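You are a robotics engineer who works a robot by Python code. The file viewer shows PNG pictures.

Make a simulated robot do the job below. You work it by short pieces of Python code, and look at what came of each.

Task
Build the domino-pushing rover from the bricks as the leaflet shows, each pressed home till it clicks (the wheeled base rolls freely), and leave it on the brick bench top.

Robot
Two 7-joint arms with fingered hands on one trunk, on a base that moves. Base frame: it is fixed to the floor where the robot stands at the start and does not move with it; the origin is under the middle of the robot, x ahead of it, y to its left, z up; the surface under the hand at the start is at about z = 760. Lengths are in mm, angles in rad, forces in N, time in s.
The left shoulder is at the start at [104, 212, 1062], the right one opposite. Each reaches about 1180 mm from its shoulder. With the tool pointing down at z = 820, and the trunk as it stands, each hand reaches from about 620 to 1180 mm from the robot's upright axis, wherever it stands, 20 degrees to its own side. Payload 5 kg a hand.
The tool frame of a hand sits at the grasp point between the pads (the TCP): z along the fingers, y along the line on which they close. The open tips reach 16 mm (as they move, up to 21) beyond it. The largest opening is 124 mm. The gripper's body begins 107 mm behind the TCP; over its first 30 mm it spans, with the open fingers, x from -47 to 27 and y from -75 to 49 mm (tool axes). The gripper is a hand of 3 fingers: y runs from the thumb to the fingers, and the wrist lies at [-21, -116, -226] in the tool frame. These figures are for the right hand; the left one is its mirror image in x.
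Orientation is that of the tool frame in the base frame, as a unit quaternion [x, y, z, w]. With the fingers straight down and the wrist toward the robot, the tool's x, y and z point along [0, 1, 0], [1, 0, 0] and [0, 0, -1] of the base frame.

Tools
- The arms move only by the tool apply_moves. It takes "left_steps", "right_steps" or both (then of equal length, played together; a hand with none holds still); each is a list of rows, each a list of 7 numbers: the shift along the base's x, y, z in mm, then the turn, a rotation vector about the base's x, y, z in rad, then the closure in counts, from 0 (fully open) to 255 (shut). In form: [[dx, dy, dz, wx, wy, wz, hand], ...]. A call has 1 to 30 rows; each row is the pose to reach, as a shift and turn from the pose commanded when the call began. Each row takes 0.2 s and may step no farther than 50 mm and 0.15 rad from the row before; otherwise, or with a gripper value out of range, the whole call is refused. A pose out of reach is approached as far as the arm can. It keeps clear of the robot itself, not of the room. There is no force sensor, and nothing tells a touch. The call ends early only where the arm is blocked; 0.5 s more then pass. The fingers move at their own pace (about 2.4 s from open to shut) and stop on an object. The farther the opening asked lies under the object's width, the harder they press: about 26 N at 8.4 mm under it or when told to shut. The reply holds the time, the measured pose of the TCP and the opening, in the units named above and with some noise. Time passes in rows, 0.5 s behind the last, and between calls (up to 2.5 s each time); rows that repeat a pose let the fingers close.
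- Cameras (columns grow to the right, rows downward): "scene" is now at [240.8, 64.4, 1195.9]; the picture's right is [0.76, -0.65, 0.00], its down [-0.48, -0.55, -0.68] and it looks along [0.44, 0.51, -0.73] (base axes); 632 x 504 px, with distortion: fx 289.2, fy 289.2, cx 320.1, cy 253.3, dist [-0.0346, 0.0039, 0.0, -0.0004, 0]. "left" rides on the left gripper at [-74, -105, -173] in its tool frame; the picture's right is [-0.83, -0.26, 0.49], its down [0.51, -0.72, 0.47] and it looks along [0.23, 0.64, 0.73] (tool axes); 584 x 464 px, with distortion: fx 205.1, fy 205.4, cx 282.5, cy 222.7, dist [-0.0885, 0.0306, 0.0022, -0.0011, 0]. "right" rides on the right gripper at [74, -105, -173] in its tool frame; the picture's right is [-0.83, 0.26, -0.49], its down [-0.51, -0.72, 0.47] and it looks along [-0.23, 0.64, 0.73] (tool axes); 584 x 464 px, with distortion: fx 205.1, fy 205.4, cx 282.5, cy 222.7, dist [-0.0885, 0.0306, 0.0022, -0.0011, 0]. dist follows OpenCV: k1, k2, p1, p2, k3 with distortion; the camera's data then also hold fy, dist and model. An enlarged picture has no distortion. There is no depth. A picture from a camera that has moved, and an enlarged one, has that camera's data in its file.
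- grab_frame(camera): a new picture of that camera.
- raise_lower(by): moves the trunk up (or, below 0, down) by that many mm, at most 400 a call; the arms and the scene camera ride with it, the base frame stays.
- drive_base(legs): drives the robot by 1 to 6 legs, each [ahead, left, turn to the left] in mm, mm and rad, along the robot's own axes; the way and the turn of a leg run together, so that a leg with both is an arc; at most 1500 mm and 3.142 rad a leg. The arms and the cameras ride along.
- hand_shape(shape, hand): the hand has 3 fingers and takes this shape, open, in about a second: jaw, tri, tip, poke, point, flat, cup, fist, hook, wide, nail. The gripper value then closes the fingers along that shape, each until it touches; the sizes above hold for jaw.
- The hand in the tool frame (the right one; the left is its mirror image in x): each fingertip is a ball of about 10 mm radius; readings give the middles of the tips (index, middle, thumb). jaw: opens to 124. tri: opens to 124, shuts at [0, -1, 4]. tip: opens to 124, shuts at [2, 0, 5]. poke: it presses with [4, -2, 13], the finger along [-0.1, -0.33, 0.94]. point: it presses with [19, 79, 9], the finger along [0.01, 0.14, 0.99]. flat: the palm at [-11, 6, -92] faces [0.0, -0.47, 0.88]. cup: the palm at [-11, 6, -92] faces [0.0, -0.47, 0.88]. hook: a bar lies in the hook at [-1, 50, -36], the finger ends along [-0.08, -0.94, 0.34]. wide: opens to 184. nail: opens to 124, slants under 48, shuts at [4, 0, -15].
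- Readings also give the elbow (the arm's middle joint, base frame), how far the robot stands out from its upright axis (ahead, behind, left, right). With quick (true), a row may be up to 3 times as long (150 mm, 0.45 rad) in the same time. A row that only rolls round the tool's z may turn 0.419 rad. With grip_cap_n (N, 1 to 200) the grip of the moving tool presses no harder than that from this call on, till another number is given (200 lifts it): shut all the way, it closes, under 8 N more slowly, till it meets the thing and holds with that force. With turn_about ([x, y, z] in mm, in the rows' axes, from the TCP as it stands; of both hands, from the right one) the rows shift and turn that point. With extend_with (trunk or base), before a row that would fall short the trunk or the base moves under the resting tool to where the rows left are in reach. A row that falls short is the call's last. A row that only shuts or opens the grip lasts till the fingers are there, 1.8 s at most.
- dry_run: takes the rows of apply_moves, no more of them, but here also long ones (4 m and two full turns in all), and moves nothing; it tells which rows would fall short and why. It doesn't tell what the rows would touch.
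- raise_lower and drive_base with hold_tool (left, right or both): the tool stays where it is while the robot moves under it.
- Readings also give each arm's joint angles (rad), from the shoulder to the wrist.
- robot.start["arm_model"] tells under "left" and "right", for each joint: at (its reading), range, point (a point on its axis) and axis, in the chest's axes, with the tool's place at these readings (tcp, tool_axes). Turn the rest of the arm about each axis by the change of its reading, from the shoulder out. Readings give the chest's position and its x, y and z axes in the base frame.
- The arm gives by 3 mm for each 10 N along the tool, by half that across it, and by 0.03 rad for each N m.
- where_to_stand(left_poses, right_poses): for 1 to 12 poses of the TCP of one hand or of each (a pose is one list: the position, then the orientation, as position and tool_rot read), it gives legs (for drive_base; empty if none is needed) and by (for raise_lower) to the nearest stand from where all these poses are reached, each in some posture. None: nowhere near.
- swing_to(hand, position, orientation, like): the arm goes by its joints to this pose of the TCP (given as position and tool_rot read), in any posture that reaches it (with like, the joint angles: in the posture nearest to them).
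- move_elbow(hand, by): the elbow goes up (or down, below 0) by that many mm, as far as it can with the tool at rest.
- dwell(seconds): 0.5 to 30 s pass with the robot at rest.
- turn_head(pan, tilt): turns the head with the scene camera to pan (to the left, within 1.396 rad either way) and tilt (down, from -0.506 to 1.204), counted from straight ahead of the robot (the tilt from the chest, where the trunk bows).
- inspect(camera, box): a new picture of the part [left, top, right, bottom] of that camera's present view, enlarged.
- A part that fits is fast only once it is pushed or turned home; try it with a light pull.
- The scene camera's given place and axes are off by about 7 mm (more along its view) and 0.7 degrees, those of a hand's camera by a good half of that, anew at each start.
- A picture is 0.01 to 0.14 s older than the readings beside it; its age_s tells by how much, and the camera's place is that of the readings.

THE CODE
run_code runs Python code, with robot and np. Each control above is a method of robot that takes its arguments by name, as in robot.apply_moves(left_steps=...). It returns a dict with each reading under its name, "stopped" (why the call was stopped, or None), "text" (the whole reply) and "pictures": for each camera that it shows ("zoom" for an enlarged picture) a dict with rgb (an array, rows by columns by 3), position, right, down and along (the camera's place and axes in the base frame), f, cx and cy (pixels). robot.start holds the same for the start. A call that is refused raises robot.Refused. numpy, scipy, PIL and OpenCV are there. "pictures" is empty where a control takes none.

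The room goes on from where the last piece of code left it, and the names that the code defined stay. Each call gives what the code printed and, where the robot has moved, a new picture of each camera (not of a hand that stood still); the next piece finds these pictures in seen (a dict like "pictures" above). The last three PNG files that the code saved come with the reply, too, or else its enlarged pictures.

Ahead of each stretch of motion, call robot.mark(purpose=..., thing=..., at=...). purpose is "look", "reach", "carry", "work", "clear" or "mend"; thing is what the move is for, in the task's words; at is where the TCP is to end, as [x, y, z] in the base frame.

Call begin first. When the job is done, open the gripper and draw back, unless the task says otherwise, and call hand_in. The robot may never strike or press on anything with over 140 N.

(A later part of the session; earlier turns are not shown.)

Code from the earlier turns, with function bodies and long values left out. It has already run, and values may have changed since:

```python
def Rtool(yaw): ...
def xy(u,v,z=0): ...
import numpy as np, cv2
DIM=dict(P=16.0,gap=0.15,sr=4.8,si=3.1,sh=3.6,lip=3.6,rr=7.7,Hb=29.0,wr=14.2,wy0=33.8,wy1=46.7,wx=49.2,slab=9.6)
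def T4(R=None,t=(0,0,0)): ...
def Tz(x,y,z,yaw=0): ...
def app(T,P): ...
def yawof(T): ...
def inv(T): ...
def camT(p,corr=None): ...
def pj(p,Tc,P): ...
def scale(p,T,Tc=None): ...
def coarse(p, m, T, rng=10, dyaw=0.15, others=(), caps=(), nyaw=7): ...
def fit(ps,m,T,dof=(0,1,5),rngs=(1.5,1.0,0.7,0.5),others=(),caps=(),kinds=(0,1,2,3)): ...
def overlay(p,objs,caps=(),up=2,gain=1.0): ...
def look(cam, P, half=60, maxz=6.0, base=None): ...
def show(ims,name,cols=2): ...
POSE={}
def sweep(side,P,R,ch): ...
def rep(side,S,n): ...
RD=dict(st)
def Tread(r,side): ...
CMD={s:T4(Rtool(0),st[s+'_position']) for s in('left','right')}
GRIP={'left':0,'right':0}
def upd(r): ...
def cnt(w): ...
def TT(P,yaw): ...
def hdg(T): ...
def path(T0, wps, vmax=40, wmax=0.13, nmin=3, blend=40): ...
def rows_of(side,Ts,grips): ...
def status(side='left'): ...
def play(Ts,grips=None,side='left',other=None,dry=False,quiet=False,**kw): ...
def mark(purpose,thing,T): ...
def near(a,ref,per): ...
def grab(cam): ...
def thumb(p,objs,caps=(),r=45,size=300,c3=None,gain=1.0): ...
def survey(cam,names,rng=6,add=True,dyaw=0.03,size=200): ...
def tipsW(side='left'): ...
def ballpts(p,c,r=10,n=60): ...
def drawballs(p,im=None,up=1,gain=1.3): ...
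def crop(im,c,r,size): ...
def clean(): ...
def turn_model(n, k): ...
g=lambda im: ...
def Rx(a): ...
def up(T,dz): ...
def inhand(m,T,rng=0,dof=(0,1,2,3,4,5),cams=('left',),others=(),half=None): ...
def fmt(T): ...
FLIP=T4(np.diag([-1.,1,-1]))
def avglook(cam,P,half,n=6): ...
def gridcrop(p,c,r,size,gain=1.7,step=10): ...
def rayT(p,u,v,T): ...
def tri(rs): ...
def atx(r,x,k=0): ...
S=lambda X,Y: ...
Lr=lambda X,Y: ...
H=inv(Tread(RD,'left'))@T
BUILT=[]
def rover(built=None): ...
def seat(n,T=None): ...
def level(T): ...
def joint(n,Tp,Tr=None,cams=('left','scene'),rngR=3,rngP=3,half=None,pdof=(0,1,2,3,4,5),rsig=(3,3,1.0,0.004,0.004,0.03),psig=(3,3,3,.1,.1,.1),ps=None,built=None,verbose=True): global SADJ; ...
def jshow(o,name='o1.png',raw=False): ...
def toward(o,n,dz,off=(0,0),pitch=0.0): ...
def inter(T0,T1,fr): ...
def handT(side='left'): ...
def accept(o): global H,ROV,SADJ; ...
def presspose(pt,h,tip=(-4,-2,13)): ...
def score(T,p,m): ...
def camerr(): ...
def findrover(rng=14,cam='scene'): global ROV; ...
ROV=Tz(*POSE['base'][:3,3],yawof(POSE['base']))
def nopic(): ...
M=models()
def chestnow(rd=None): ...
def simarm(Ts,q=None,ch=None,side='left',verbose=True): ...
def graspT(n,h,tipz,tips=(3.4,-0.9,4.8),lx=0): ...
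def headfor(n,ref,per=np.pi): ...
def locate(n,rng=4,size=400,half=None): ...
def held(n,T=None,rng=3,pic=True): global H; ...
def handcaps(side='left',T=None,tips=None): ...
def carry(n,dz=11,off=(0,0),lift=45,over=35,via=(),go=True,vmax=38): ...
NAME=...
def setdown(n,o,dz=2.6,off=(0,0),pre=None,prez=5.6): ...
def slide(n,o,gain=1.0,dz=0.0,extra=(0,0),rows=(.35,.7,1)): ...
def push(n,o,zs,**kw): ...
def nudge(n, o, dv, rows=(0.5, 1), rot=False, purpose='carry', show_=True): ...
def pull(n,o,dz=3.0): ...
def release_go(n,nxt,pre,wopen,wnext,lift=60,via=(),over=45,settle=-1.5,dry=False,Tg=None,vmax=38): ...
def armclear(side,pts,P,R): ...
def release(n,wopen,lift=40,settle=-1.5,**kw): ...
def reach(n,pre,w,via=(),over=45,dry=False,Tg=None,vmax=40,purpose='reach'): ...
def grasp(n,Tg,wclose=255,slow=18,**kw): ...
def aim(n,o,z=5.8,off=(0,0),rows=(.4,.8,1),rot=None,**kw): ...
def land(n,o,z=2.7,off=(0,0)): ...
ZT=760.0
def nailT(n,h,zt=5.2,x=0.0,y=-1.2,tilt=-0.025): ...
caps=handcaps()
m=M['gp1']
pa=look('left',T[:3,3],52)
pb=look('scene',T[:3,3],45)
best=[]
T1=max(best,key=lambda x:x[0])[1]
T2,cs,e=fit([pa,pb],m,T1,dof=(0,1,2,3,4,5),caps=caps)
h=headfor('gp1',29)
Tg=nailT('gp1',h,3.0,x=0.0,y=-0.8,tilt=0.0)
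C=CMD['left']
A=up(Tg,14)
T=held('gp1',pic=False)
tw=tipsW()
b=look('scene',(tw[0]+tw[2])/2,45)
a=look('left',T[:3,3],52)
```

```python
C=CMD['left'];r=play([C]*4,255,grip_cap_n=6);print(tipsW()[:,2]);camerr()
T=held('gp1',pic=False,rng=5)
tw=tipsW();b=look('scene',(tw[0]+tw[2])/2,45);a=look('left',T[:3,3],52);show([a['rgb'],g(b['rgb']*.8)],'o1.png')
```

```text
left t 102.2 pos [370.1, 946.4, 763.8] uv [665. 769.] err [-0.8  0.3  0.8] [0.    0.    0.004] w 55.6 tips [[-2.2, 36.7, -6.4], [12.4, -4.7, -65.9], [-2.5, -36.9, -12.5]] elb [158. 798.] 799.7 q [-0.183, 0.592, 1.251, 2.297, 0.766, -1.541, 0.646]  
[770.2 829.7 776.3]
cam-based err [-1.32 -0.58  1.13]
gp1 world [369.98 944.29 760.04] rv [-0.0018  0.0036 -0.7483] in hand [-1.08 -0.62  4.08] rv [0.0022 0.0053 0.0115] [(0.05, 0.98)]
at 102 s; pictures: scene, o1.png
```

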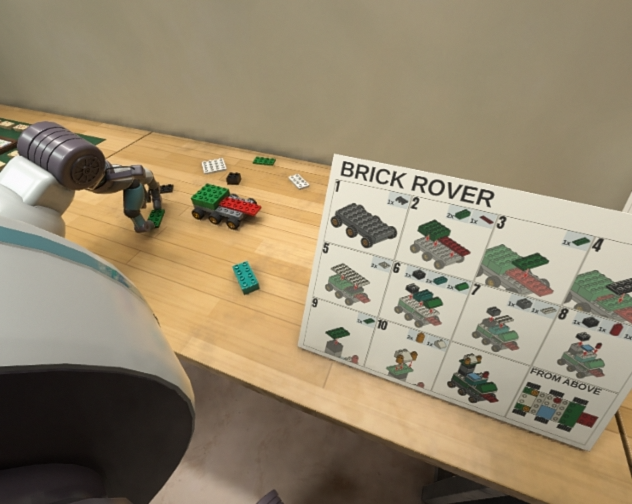

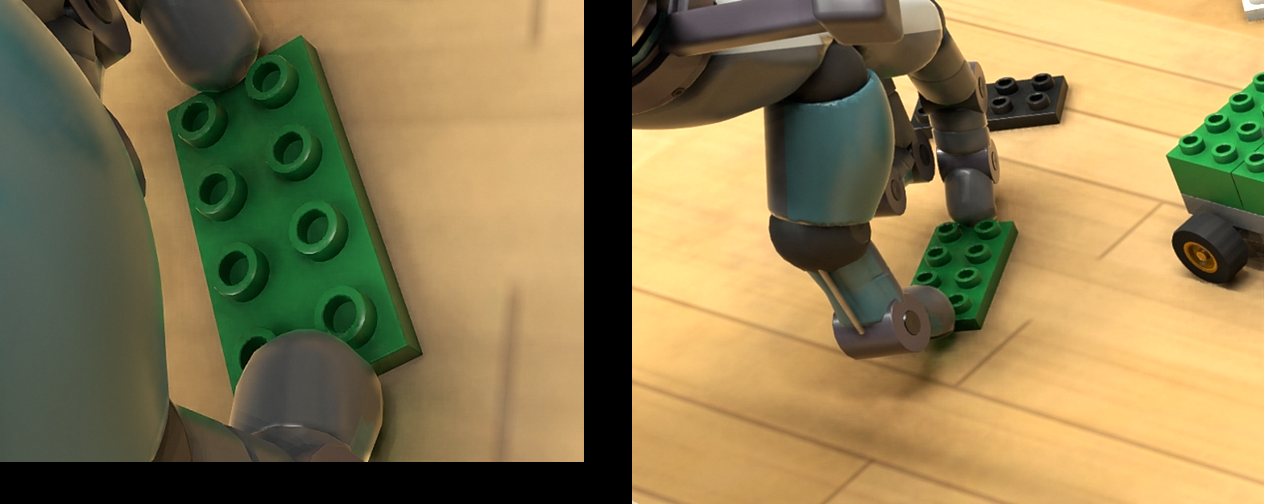

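```python
mark('carry',NAME['gp1'],up(CMD['left'],16))
r=play([up(CMD['left'],z) for z in(2,5,10,16)])
T=held('gp1',handT()@H,rng=4,pic=False)
tw=tipsW();b=look('scene',(tw[0]+tw[2])/2,45);a=look('left',T[:3,3],52);show([overlay(a,[(M['gp1'],T)],handcaps(),up=1),g(b['rgb']*.8)],'o1.png')
```

```text
left t 103.5 pos [371.3, 947.9, 778.8] uv [666. 770.] err [ 0.4  1.8 -0.2] [-0.004 -0.     0.002] w 55.4 tips [[-2.1, 35.6, -7.0], [13.4, -3.3, -69.9], [-1.9, -36.2, -10.9]] elb [168. 804.] 804.3 q [-0.185, 0.609, 1.279, 2.299, 0.792, -1.571, 0.646]  
gp1 world [370.08 946.05 773.39] rv [-0.032   0.1007 -0.7516] in hand [-1.44 -0.77  5.17] rv [0.0604 0.0805 0.0131] [(0.07, 0.98)]
at 103 s; pictures: scene, left, o1.png
```

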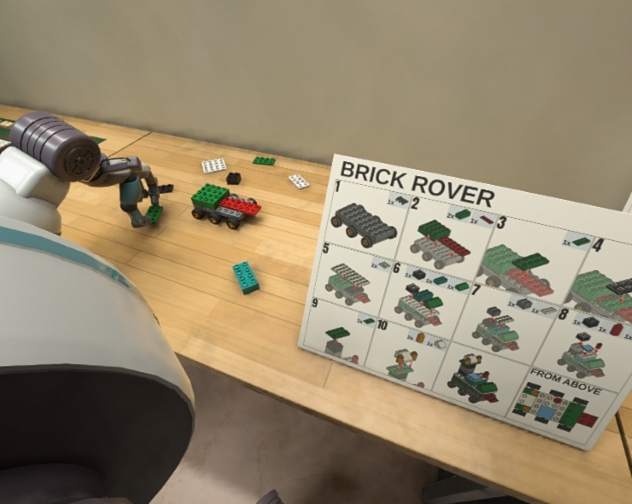

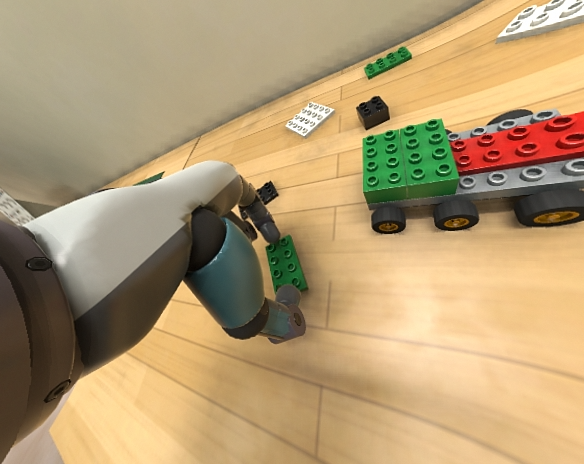

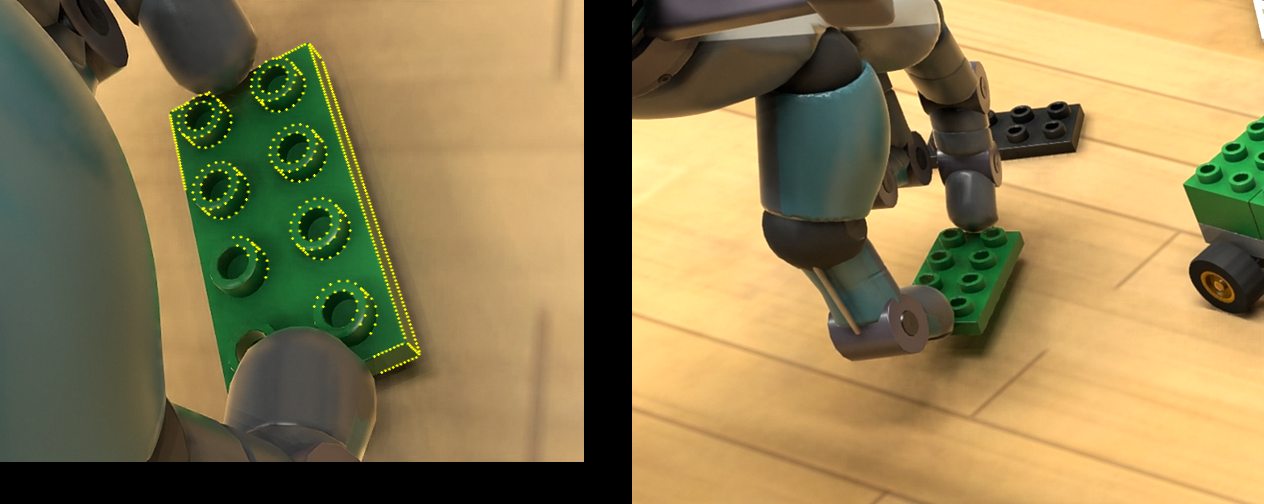

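```python
p=findrover(3)
Ts=carry('gp1',dz=9,lift=62,over=32,go=False,vmax=26)
carry('gp1',dz=9,lift=62,over=32,vmax=26)
o=joint('gp1',handT()@H);jshow(o);accept(o);camerr();print('in hand',fmt(H@FLIP))
```

```text
rover moved [ 0.3 -0.3  0. ] 0.0001 [(0.18, 0.97)]
sim: end elbow [272. 830.] 831 lowest elbow over bench None leaflet clear 183 err 0.0 q [-0.09  0.84  1.09  2.35  0.98 -1.42  0.57]
15 rows: every row is in reach
left fingertips at the last pose, as now bent (base frame): [[538.0, 816.0, 821.0], [492.0, 821.0, 880.0], [470.0, 793.0, 822.0]]
sim: end elbow [272. 830.] 831 lowest elbow over bench None leaflet clear 183 err 0.0 q [-0.09  0.84  1.09  2.35  0.98 -1.42  0.57]
left t 106.9 pos [504.1, 805.8, 813.3] uv [744. 592.] err [-0.  -0.5  1.2] [-0.002 -0.003  0.004] w 55.2 tips [[-2.1, 35.6, -7.0], [13.0, -2.7, -71.1], [-1.9, -36.2, -10.9]] elb [270. 831.] 831.4 q [-0.093, 0.838, 1.08, 2.346, 0.976, -1.414, 0.574]  
gp1 off seat [-1.9  -0.35  9.38] rv [0.002  0.0164 0.0086] sd [0.1  0.15 0.17]
  rover moved [0.85 1.35 1.81] [ 0.0035  0.0001 -0.0003] sa [0.4 0.9 1.9] [('lR', 694, 0.96, 0.08), ('lP', 464, 0.98, 0.06), ('sR', 1282, 0.95, 0.18), ('sP', 500, 0.97, 0.12)]
cam-based err [0.01 1.06 2.85]
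in hand [-1.36 -0.23  5.86] rv [0.0552 0.0955 0.0077]
at 107 s; pictures: scene, left, o1.png
```

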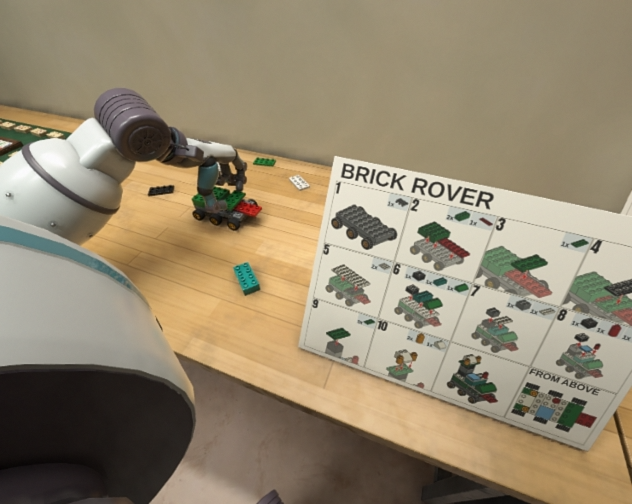

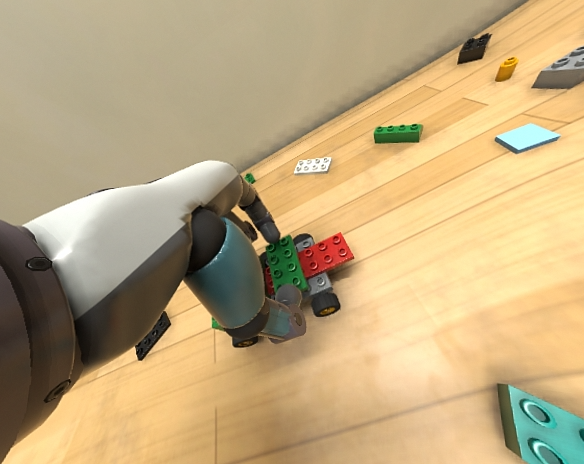

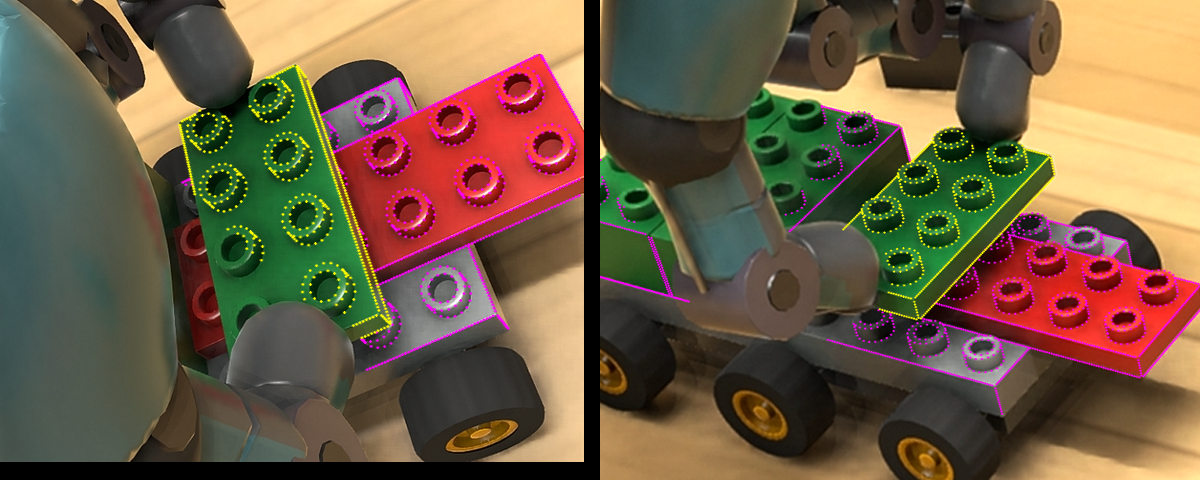

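```python
o=aim('gp1',o,z=5.8,show_=False)
if np.abs(o['E'][:2,3]).max()<1.8 and o['E'][2,3]>4.5: o=land('gp1',o)
else: jshow(o)
print('in hand',fmt(H@FLIP))
```

```text
left t 108.0 pos [504.3, 804.6, 808.5] uv [744. 590.] err [-0.8 -0.1 -0. ] [0.002 0.004 0.001] w 55.2 tips [[-2.1, 35.6, -7.0], [13.0, -2.7, -71.1], [-1.9, -36.2, -10.9]] elb [270. 830.] 832.0 q [-0.093, 0.834, 1.077, 2.339, 0.991, -1.407, 0.565]  
gp1 off seat [-0.41 -0.84  5.13] rv [-0.0076  0.001  -0.0016] sd [0.09 0.14 0.16]
  rover moved [ 0.66  0.6  -1.11] [0.0023 0.0011 0.0001] sa [0.9 0.1 0.9] [('lR', 639, 0.96, 0.07), ('lP', 471, 0.98, 0.06), ('sR', 1200, 0.95, 0.18), ('sP', 508, 0.98, 0.13)]
{'cmd': array([ 1.9 ,  0.35, -3.58]), 'act': array([ 1.49, -0.49, -4.25]), 'dread': array([-0.65, -0.61, -1.22]), 'rot': True}
left t 108.7 pos [506.9, 804.5, 807.0] uv [746. 589.] err [ 0.8 -0.1  0.9] [ 0.003  0.003 -0.   ] w 55.2 tips [[-2.1, 35.6, -7.0], [13.0, -2.7, -71.1], [-3.2, -36.6, -11.8]] elb [274. 828.] 830.9 q [-0.091, 0.834, 1.07, 2.335, 0.986, -1.403, 0.565]  
gp1 off seat [ 0.04 -0.11  3.51] rv [-0.0066 -0.0086 -0.0003] sd [0.09 0.15 0.17]
  rover moved [-1.09 -0.42  0.44] [0.0028 0.001  0.0065] sa [0.  1.  1.3] [('lR', 636, 0.98, 0.08), ('lP', 433, 0.98, 0.06), ('sR', 1199, 0.95, 0.17), ('sP', 500, 0.98, 0.13)]
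{'cmd': array([ 0.41,  0.84, -2.43]), 'act': array([ 0.45,  0.73, -1.61]), 'land': True}
in hand [-1.61 -0.2   5.69] rv [0.0546 0.0859 0.0013]
at 109 s; pictures: scene, left, o1.png
```

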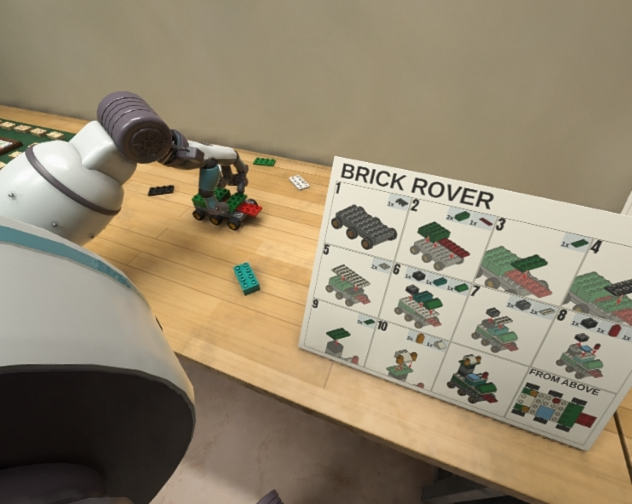

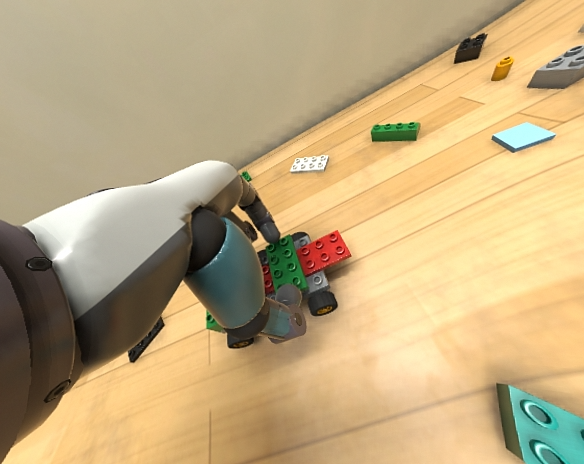

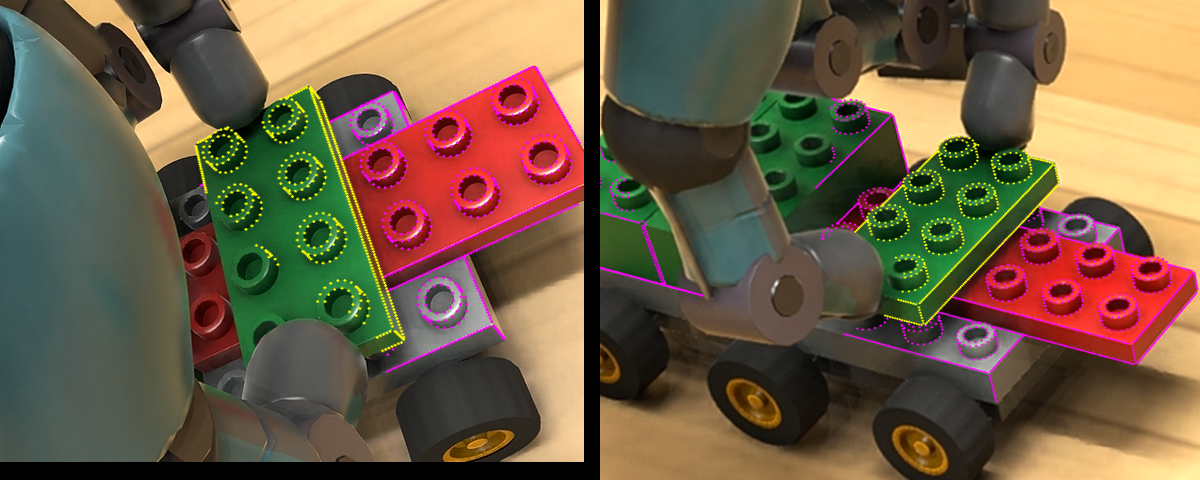

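```python
def nailpress_pose(pt,h): 
    R=Rtool(h);return T4(R,np.array(pt)-R@np.array([-1.5,0,-5.5]))
def unhand_to_press(n,o,pt=(0,0),wopen=62,wp=10,clear=5):
    C=CMD['left'];hR=yawof(ROV)+np.pi/2;top=app(seat(n),(pt[0],pt[1],o['E'][2,3]+M[n]['h']+(DIM['sh'] if M[n]['studs'] else 0)))
    Tp0=nailpress_pose(top,hR);A=up(C,16);B=up(Tp0,clear);B2=B.copy();B2[2,3]=max(B[2,3],A[2,3]-4)
    mark('work',NAME[n],Tp0)
    Ts=[up(C,.5),up(C,4),up(C,11),A]+inter(A,B2,[.35,.7,1])+[B]
    r=play(Ts,[cnt(wopen)]*4+[cnt(wp)]*4,grip_cap_n=200);return Tp0
Tp0=unhand_to_press('gp1',o)
o=joint('gp1',o['Tp'],rngR=3,rngP=2);jshow(o,raw=True);accept(o)
print(np.round(app(inv(seat('gp1')),tipsW()),1))
```

```text
left t 111.4 pos [505.2, 805.4, 813.0] uv [745. 591.] err [-0.4 -0.6  0.2] [0.003 0.    0.001] w 17.8 tips [[-5.2, 17.7, -13.9], [13.6, -3.4, -56.8], [-3.0, -20.7, -16.1]] elb [295. 844.] 857.3 q [-0.11, 0.913, 1.063, 2.342, 0.958, -1.487, 0.599]  
gp1 off seat [ 0.   -0.04  3.33] rv [-0.0285  0.0032  0.0005] sd [0.11 0.15 0.18]
  rover moved [0.9  0.24 0.23] [ 0.0026  0.0009 -0.0002] sa [0.4 0.1 1.4] [('lR', 680, 0.98, 0.08), ('lP', 374, 0.98, 0.06), ('sR', 1379, 0.95, 0.19), ('sP', 429, 0.96, 0.12)]
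[[  3.2  16.9  27.5]
 [-15.4  -4.2  70.4]
 [  1.1 -21.5  29.7]]
at 112 s; pictures: scene, left, o1.png
```

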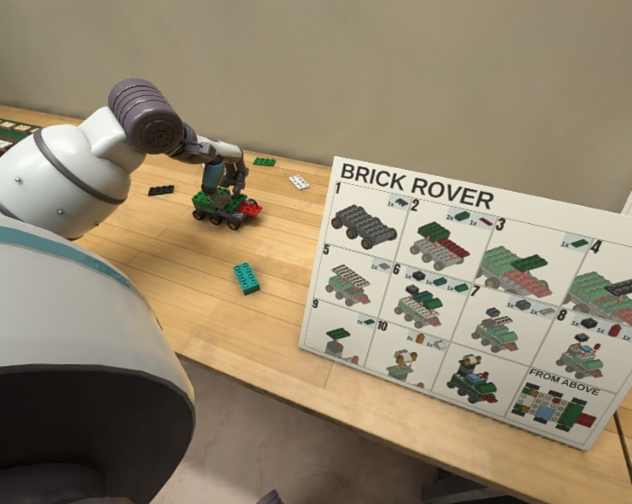

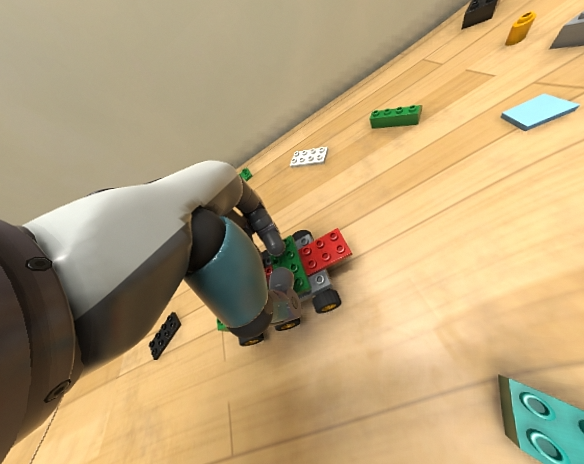

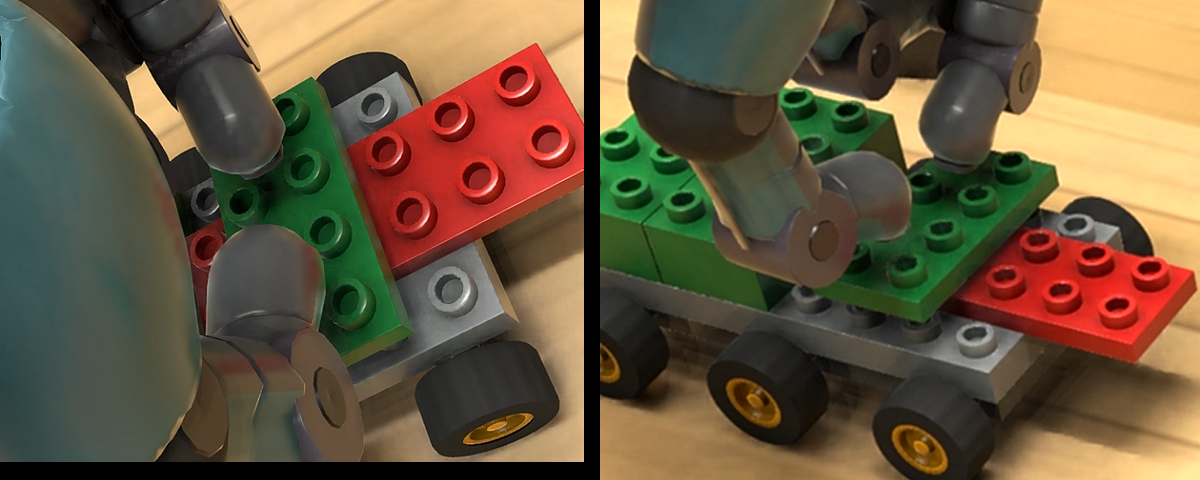

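```python
def press(n,o,Ts):
    mark('work',NAME[n],Ts[-1]);r=play(Ts)
    o=joint(n,seat(n)@T4(None,(0,0,min(1.5,o['E'][2,3]))),rngR=4,rngP=3);jshow(o,raw=True);accept(o);camerr();print('tips on seat',np.round(app(inv(seat(n)),tipsW()),1).tolist());return o
o=press('gp1',o,[up(Tp0,z) for z in(2,-1,-4,-7,-10)])
```

```text
left t 113.1 pos [505.8, 805.3, 803.2] uv [745. 591.] err [ 0.2 -0.7  5.4] [ 0.001 -0.008 -0.002] w 10.5 tips [[-6.2, 13.9, -15.6], [13.6, -3.4, -56.8], [-2.2, -15.4, -17.3]] elb [292. 839.] 854.4 q [-0.112, 0.901, 1.042, 2.34, 0.937, -1.461, 0.595]  
gp1 off seat [-0.03  0.01  0.86] rv [-0.0055  0.0546  0.0004] sd [0.11 0.17 0.21]
  rover moved [-0.45  1.41 -0.08] [0.0031 0.0022 0.0003] sa [1.4 0.3 1.8] [('lR', 671, 0.97, 0.07), ('lP', 300, 0.97, 0.05), ('sR', 1251, 0.96, 0.19), ('sP', 345, 0.97, 0.15)]
cam-based err [1.45 0.1  6.25]
tips on seat [[5.0, 12.1, 19.6], [-14.9, -5.5, 60.6], [0.9, -17.2, 21.1]]
at 113 s; pictures: scene, left, o1.png
```

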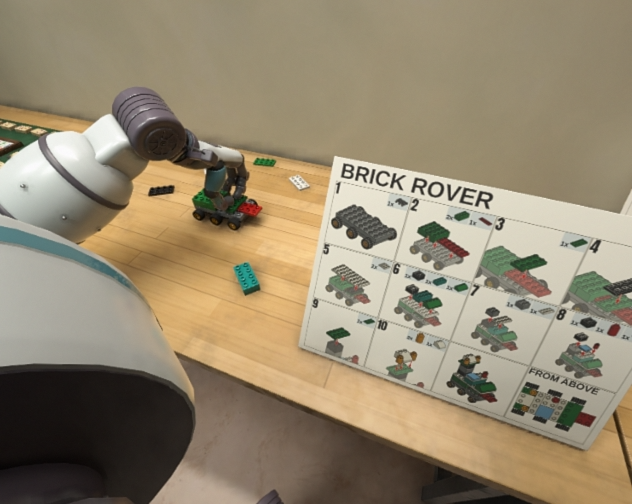

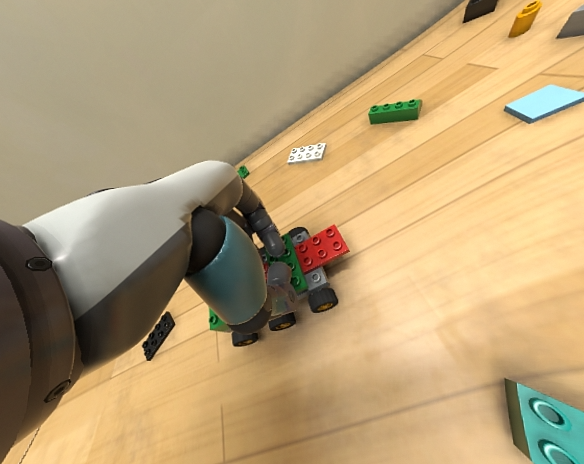

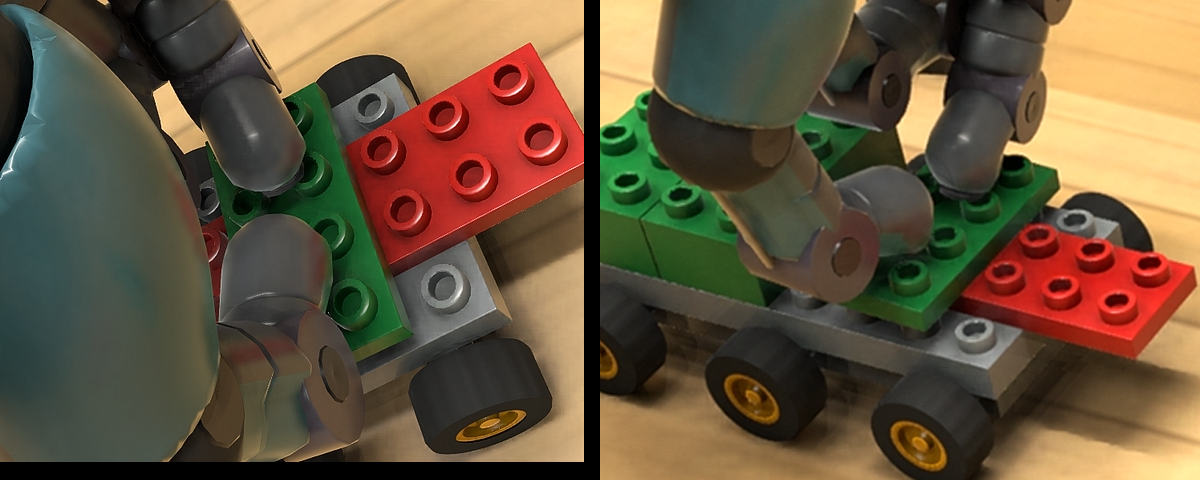

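```python
o=press('gp1',o,[up(Tp0,z) for z in(-13,-16)])
```

```text
left t 114.0 pos [506.1, 804.2, 801.4] uv [745. 589.] err [ 0.5 -1.8  9.6] [ 0.003 -0.012 -0.005] w 11.3 tips [[-5.7, 15.0, -15.5], [13.6, -3.4, -56.8], [-4.0, -14.6, -16.9]] elb [287. 837.] 851.2 q [-0.113, 0.894, 1.04, 2.342, 0.934, -1.456, 0.593]  
gp1 off seat [-0.06  0.1  -0.01] rv [-0.0016  0.0161  0.0041] sd [0.13 0.19 0.23]
  rover moved [ 0.3  -2.45  0.48] [ 0.0035  0.0004 -0.0016] sa [-0.5  0.7  1.3] [('lR', 627, 0.97, 0.07), ('lP', 212, 0.91, 0.06), ('sR', 1270, 0.95, 0.19), ('sP', 253, 0.92, 0.13)]
cam-based err [-1.55 -0.63 12.14]
tips on seat [[5.3, 15.5, 17.3], [-14.1, -3.3, 58.3], [3.5, -14.1, 18.3]]
at 114 s; pictures: scene, o1.png
```

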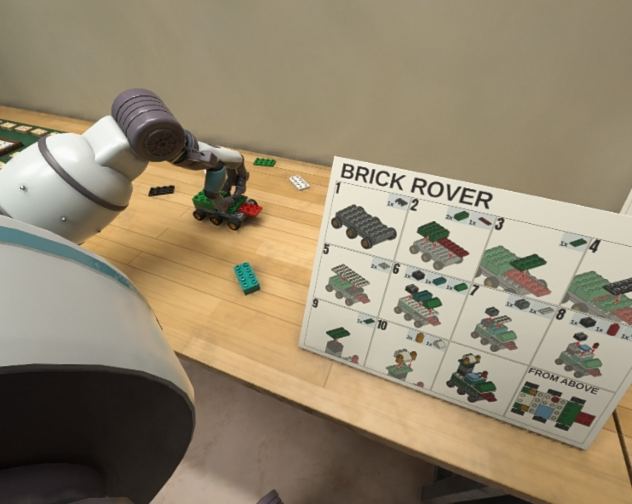

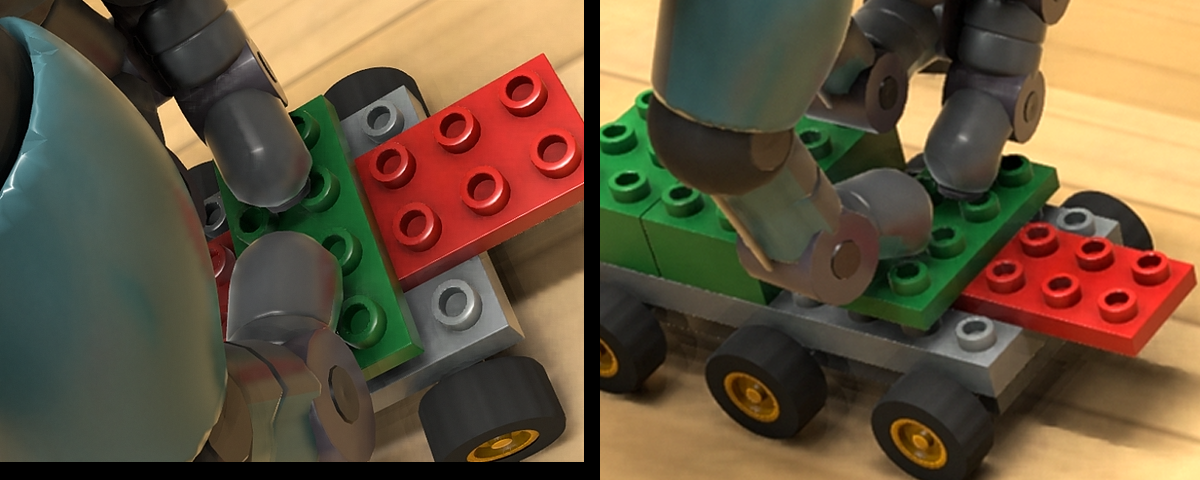

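```python
def liftoff(n,w=None,h=45):
    C=CMD['left'];e=max(0,Tread(RD,'left')[2,3]-C[2,3]);mark('clear',NAME[n],up(C,e+h))
    zs=[e*.45,e*.9,e+5,e+.4*h,e+.8*h,e+h];return play([up(C,z) for z in zs],[GRIP['left']]*3+[GRIP['left'] if w is None else cnt(w)]*3,quiet=True)
def check(n):
    o=joint(n,seat(n),rngR=8,rngP=0);accept(o);o=joint(n,seat(n),rngR=0,rngP=0,ps=o['ps']);accept(o);jshow(o,raw=True);return o
liftoff('gp1',58)
o=check('gp1')
h=headfor('kp',-57);Tg=nailT('kp',h,3.0,y=-0.8,tilt=0);pre=up(Tg,32)
reach('kp',pre,58,via=[T4(None,xy(0,120,10))@TT(CMD['left'][:3,3],hdg(CMD['left'])-0.4)],over=40,Tg=Tg,dry=True)
```

```text
gp1 off seat [ 1.52  0.12 -0.19] rv [ 0.002  -0.0001  0.0012] sd [0.12 0.11 0.17]
  rover moved [-2.24  0.69 -0.85] [0.0016 0.0005 0.0007] sa [0.1 0.6 0.9] [('lR', 793, 0.97, 0.08), ('lP', 435, 0.73, 0.09), ('sR', 1584, 0.95, 0.18), ('sP', 350, 0.56, 0.24)]
gp1 off seat [-0.06 -0.01  0.  ] rv [-0.0013  0.0093  0.0041] sd [0.09 0.1  0.15]
  rover moved [-0.01  0.06 -0.11] [ 0.0017  0.0002 -0.0002] sa [0.3 0.9 0.7] [('lR', 803, 0.99, 0.08), ('lP', 562, 0.98, 0.07), ('sR', 1585, 0.96, 0.18), ('sP', 612, 0.98, 0.13)]
sim: end elbow [311. 845.] 867 lowest elbow over bench None leaflet clear 182 err 0.0 q [-0.09  0.95  1.23  1.51  1.67 -1.6  -1.07]
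12 rows: every row is in reach
left fingertips at the last pose, as now bent (base frame): [[473.0, 1026.0, 768.0], [448.0, 1063.0, 820.0], [413.0, 1074.0, 771.0]]
at 116 s; pictures: scene, left, o1.png
```

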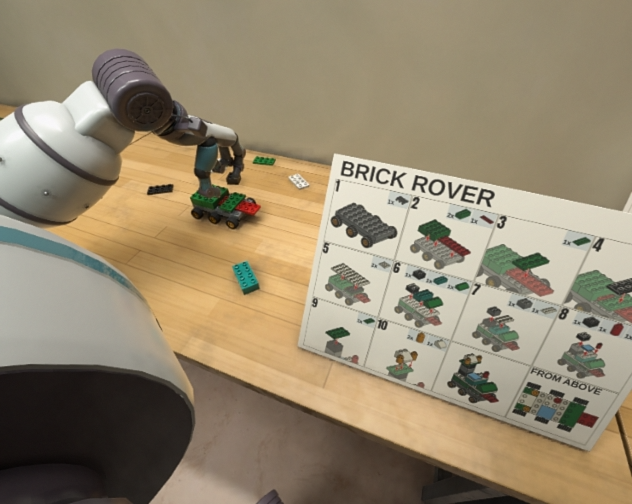

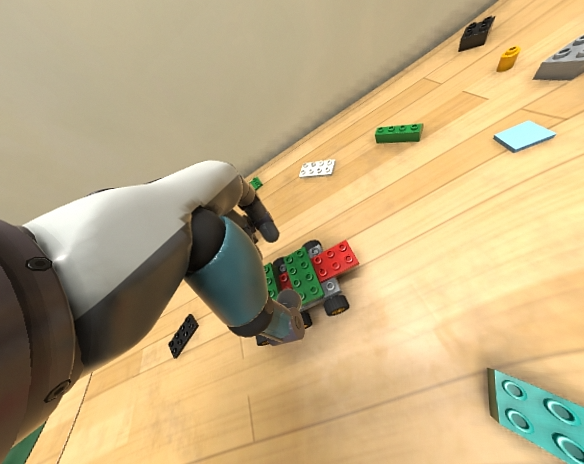

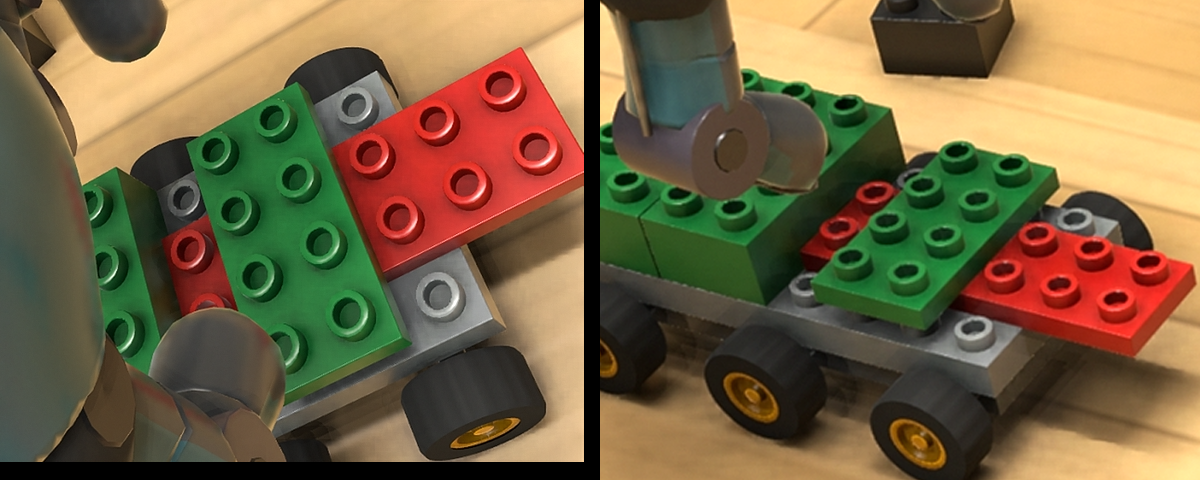

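```python
BUILT.append('gp1')
def check(n,pic=True):
    global ROV
    BUILT.append(n);findrover(8);BUILT.pop()
    o=joint(n,seat(n),rngR=2,rngP=0,verbose=False);accept(o);o=joint(n,seat(n),rngR=0,rngP=0,ps=o['ps']);accept(o)
    if pic:jshow(o,raw=True)
    return o
reach('kp',pre,58,via=[T4(None,xy(0,120,10))@TT(CMD['left'][:3,3],hdg(CMD['left'])-0.4)],over=40,Tg=Tg)
locate('kp')
```

```text
sim: end elbow [311. 845.] 867 lowest elbow over bench None leaflet clear 182 err 0.0 q [-0.09  0.95  1.23  1.51  1.67 -1.6  -1.07]
left t 118.6 pos [443.0, 1048.4, 795.2] uv [767. 841.] err [-0.3 -1.8  0.2] [ 0.005 -0.002  0.001] w 57.8 tips [[-0.6, 39.5, -5.7], [13.6, -3.4, -56.8], [-0.1, -39.5, -7.3]] elb [318. 848.] 875.3 q [-0.091, 0.967, 1.272, 1.529, 1.672, -1.641, -1.04]  
kp shift [ 2.3 -0.7] 0.002 [(0.07, 0.97)] free z 0.2
at 119 s; pictures: scene, left, o1.png
```

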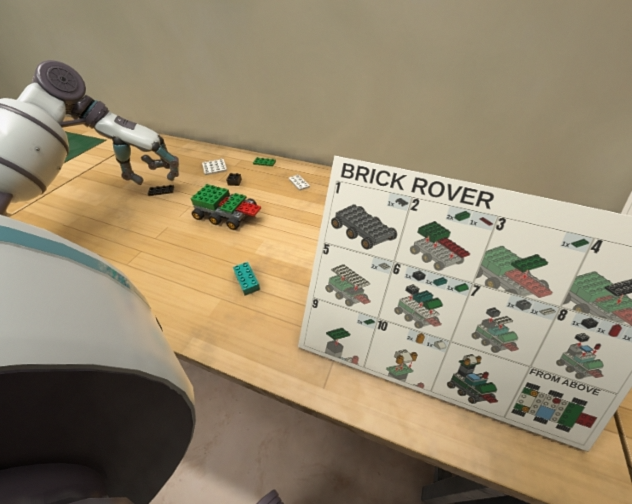

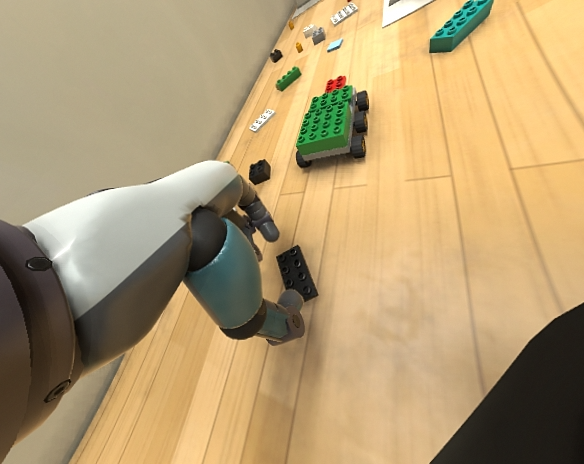

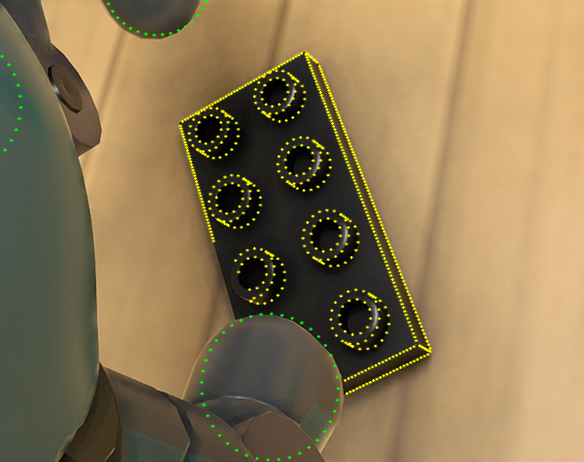

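```python
def naildown(n,h,zt=3.0,x=0.5,y=-0.8,tilt=0.0,w=None):
    Tg=nailT(n,h,zt,x=x,y=y,tilt=tilt);mark('reach',NAME[n],Tg)
    C=CMD['left'];Ts=path(C,[up(Tg,12),up(Tg,4)],vmax=14,blend=6)[:-1]+[up(Tg,3),up(Tg,1),Tg]
    play(Ts,None if w is None else cnt(w));camerr();T=held(n,pic=False);Ht=H@FLIP;tp=np.array(RD['left_fingertips'])
    print('index, thumb: height over bench',[round(float(app(inv(H),tp[k])[2]),1) for k in(0,2)],'y',[round(float(app(inv(H),tp[k])[1]),1) for k in(0,2)]);return T
def side(T,half=45):
    tw=tipsW();b=look('scene',(tw[0]+tw[2])/2,half);a=look('left',T[:3,3],52);c=pj(b,camT(b),(tw[0]+tw[2])/2-[0,0,4])[0]
    show([a['rgb'],g(crop(b['rgb']*.85,c,int(scale(b,T)*68),640)[90:550])],'o1.png')
h=headfor('kp',-57);T=naildown('kp',h);side(T)
```

```text
left t 120.4 pos [445.2, 1047.3, 764.3] uv [769. 839.] err [-0.1 -1.8  1.3] [ 0.006 -0.004 -0.001] w 57.5 tips [[-1.4, 39.3, -6.7], [13.6, -3.4, -56.8], [-0.1, -39.5, -7.3]] elb [313. 844.] 865.4 q [-0.075, 0.948, 1.222, 1.517, 1.66, -1.6, -1.072]  
cam-based err [-0.92 -0.7   2.4 ]
kp world [ 443.23 1049.27  760.3 ] rv [ 0.0067 -0.0082  0.9065] in hand [-0.04 -1.43  5.1 ] rv [-0.0041  0.0046 -3.139 ] [(0.07, 0.98)]
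index, thumb: height over bench [11.9, 12.3] y [-40.7, 38.1]
at 120 s; pictures: scene, left, o1.png
```

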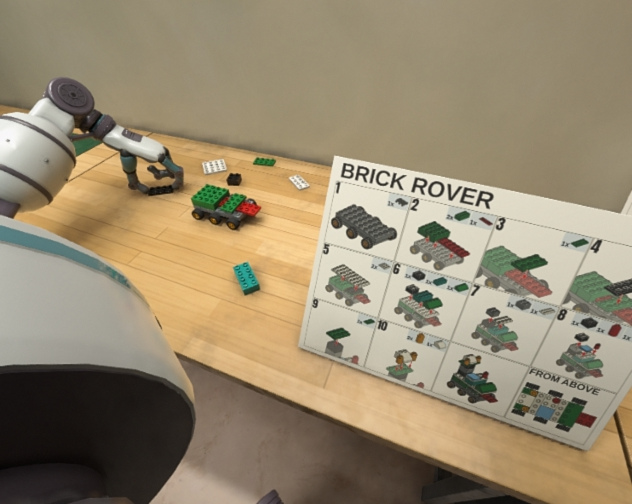

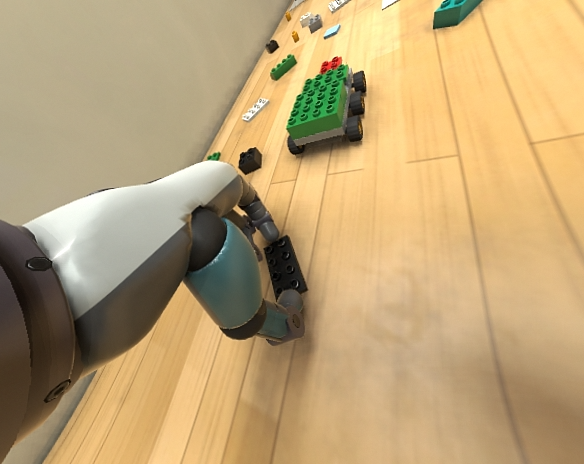

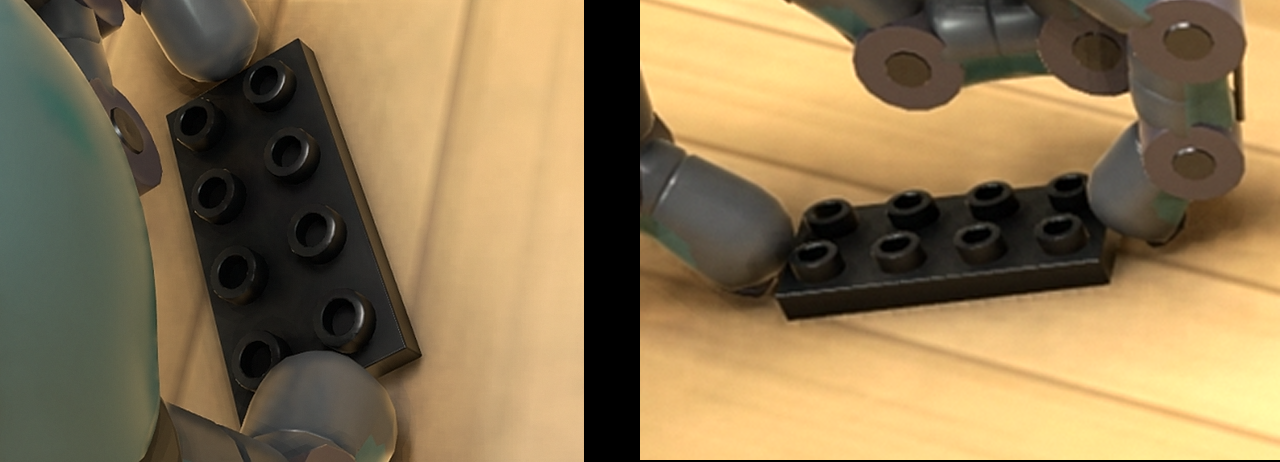

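```python
def orient(n,h):
    k=int(np.round((h-np.pi/2-yawof(POSE[n]))/(np.pi/2)))%4
    if k and M[n]['kind']!='round':turn_model(n,k)
    if M[n]['kind']=='round':POSE[n]=Tz(*POSE[n][:3,3],h-np.pi/2)
orient('kp',h)
def tipinfo(): 
    tp=np.array(RD['left_fingertips']);print('index, thumb on part',[np.round(app(inv(H),tp[k]),1).tolist() for k in(0,2)])
def nailclose(n,cap=6,rows=4):
    C=CMD['left'];play([C]*rows,255,grip_cap_n=cap);T=held(n,pic=False,rng=5);tipinfo();return T
def testlift(n):
    mark('carry',NAME[n],up(CMD['left'],16));play([up(CMD['left'],z) for z in(2,5,10,16)]);T=held(n,handT()@H,rng=4,pic=False);tipinfo();return T
T=nailclose('kp')
if 50<RD['left_width']<58:T=testlift('kp')
side(T)
```

```text
left t 121.7 pos [446.7, 1048.1, 763.8] uv [771. 839.] err [ 1.4 -1.   0.8] [ 0.006 -0.004  0.001] w 53.4 tips [[-1.9, 35.4, -9.7], [13.1, -3.9, -65.7], [-1.6, -36.9, -12.0]] elb [312. 843.] 864.2 q [-0.077, 0.948, 1.22, 1.518, 1.658, -1.6, -1.07]  
kp world [ 445.6  1049.02  760.19] rv [ 0.009   0.0133 -2.2196] in hand [-0.76 -0.64  4.02] rv [ 0.0037  0.0043 -0.0113] [(0.07, 0.98)]
index, thumb on part [[1.5, 36.0, 13.9], [0.4, -36.3, 15.9]]
left t 122.9 pos [446.7, 1049.2, 776.9] uv [771. 840.] err [ 1.4  0.1 -2.1] [ 0.008 -0.003  0.001] w 53.4 tips [[-1.9, 35.4, -9.7], [13.9, -3.3, -70.8], [-1.6, -36.9, -12.0]] elb [318. 845.] 869.6 q [-0.079, 0.958, 1.239, 1.522, 1.662, -1.618, -1.056]  
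kp world [ 446.62 1050.01  773.98] rv [ 0.0938  0.0544 -2.2188] in hand [-0.48 -0.87  4.11] rv [ 0.0026  0.0811 -0.0095] [(0.06, 0.89)]
index, thumb on part [[0.6, 36.2, 14.0], [-0.5, -36.1, 16.0]]
at 123 s; pictures: scene, left, o1.png
```

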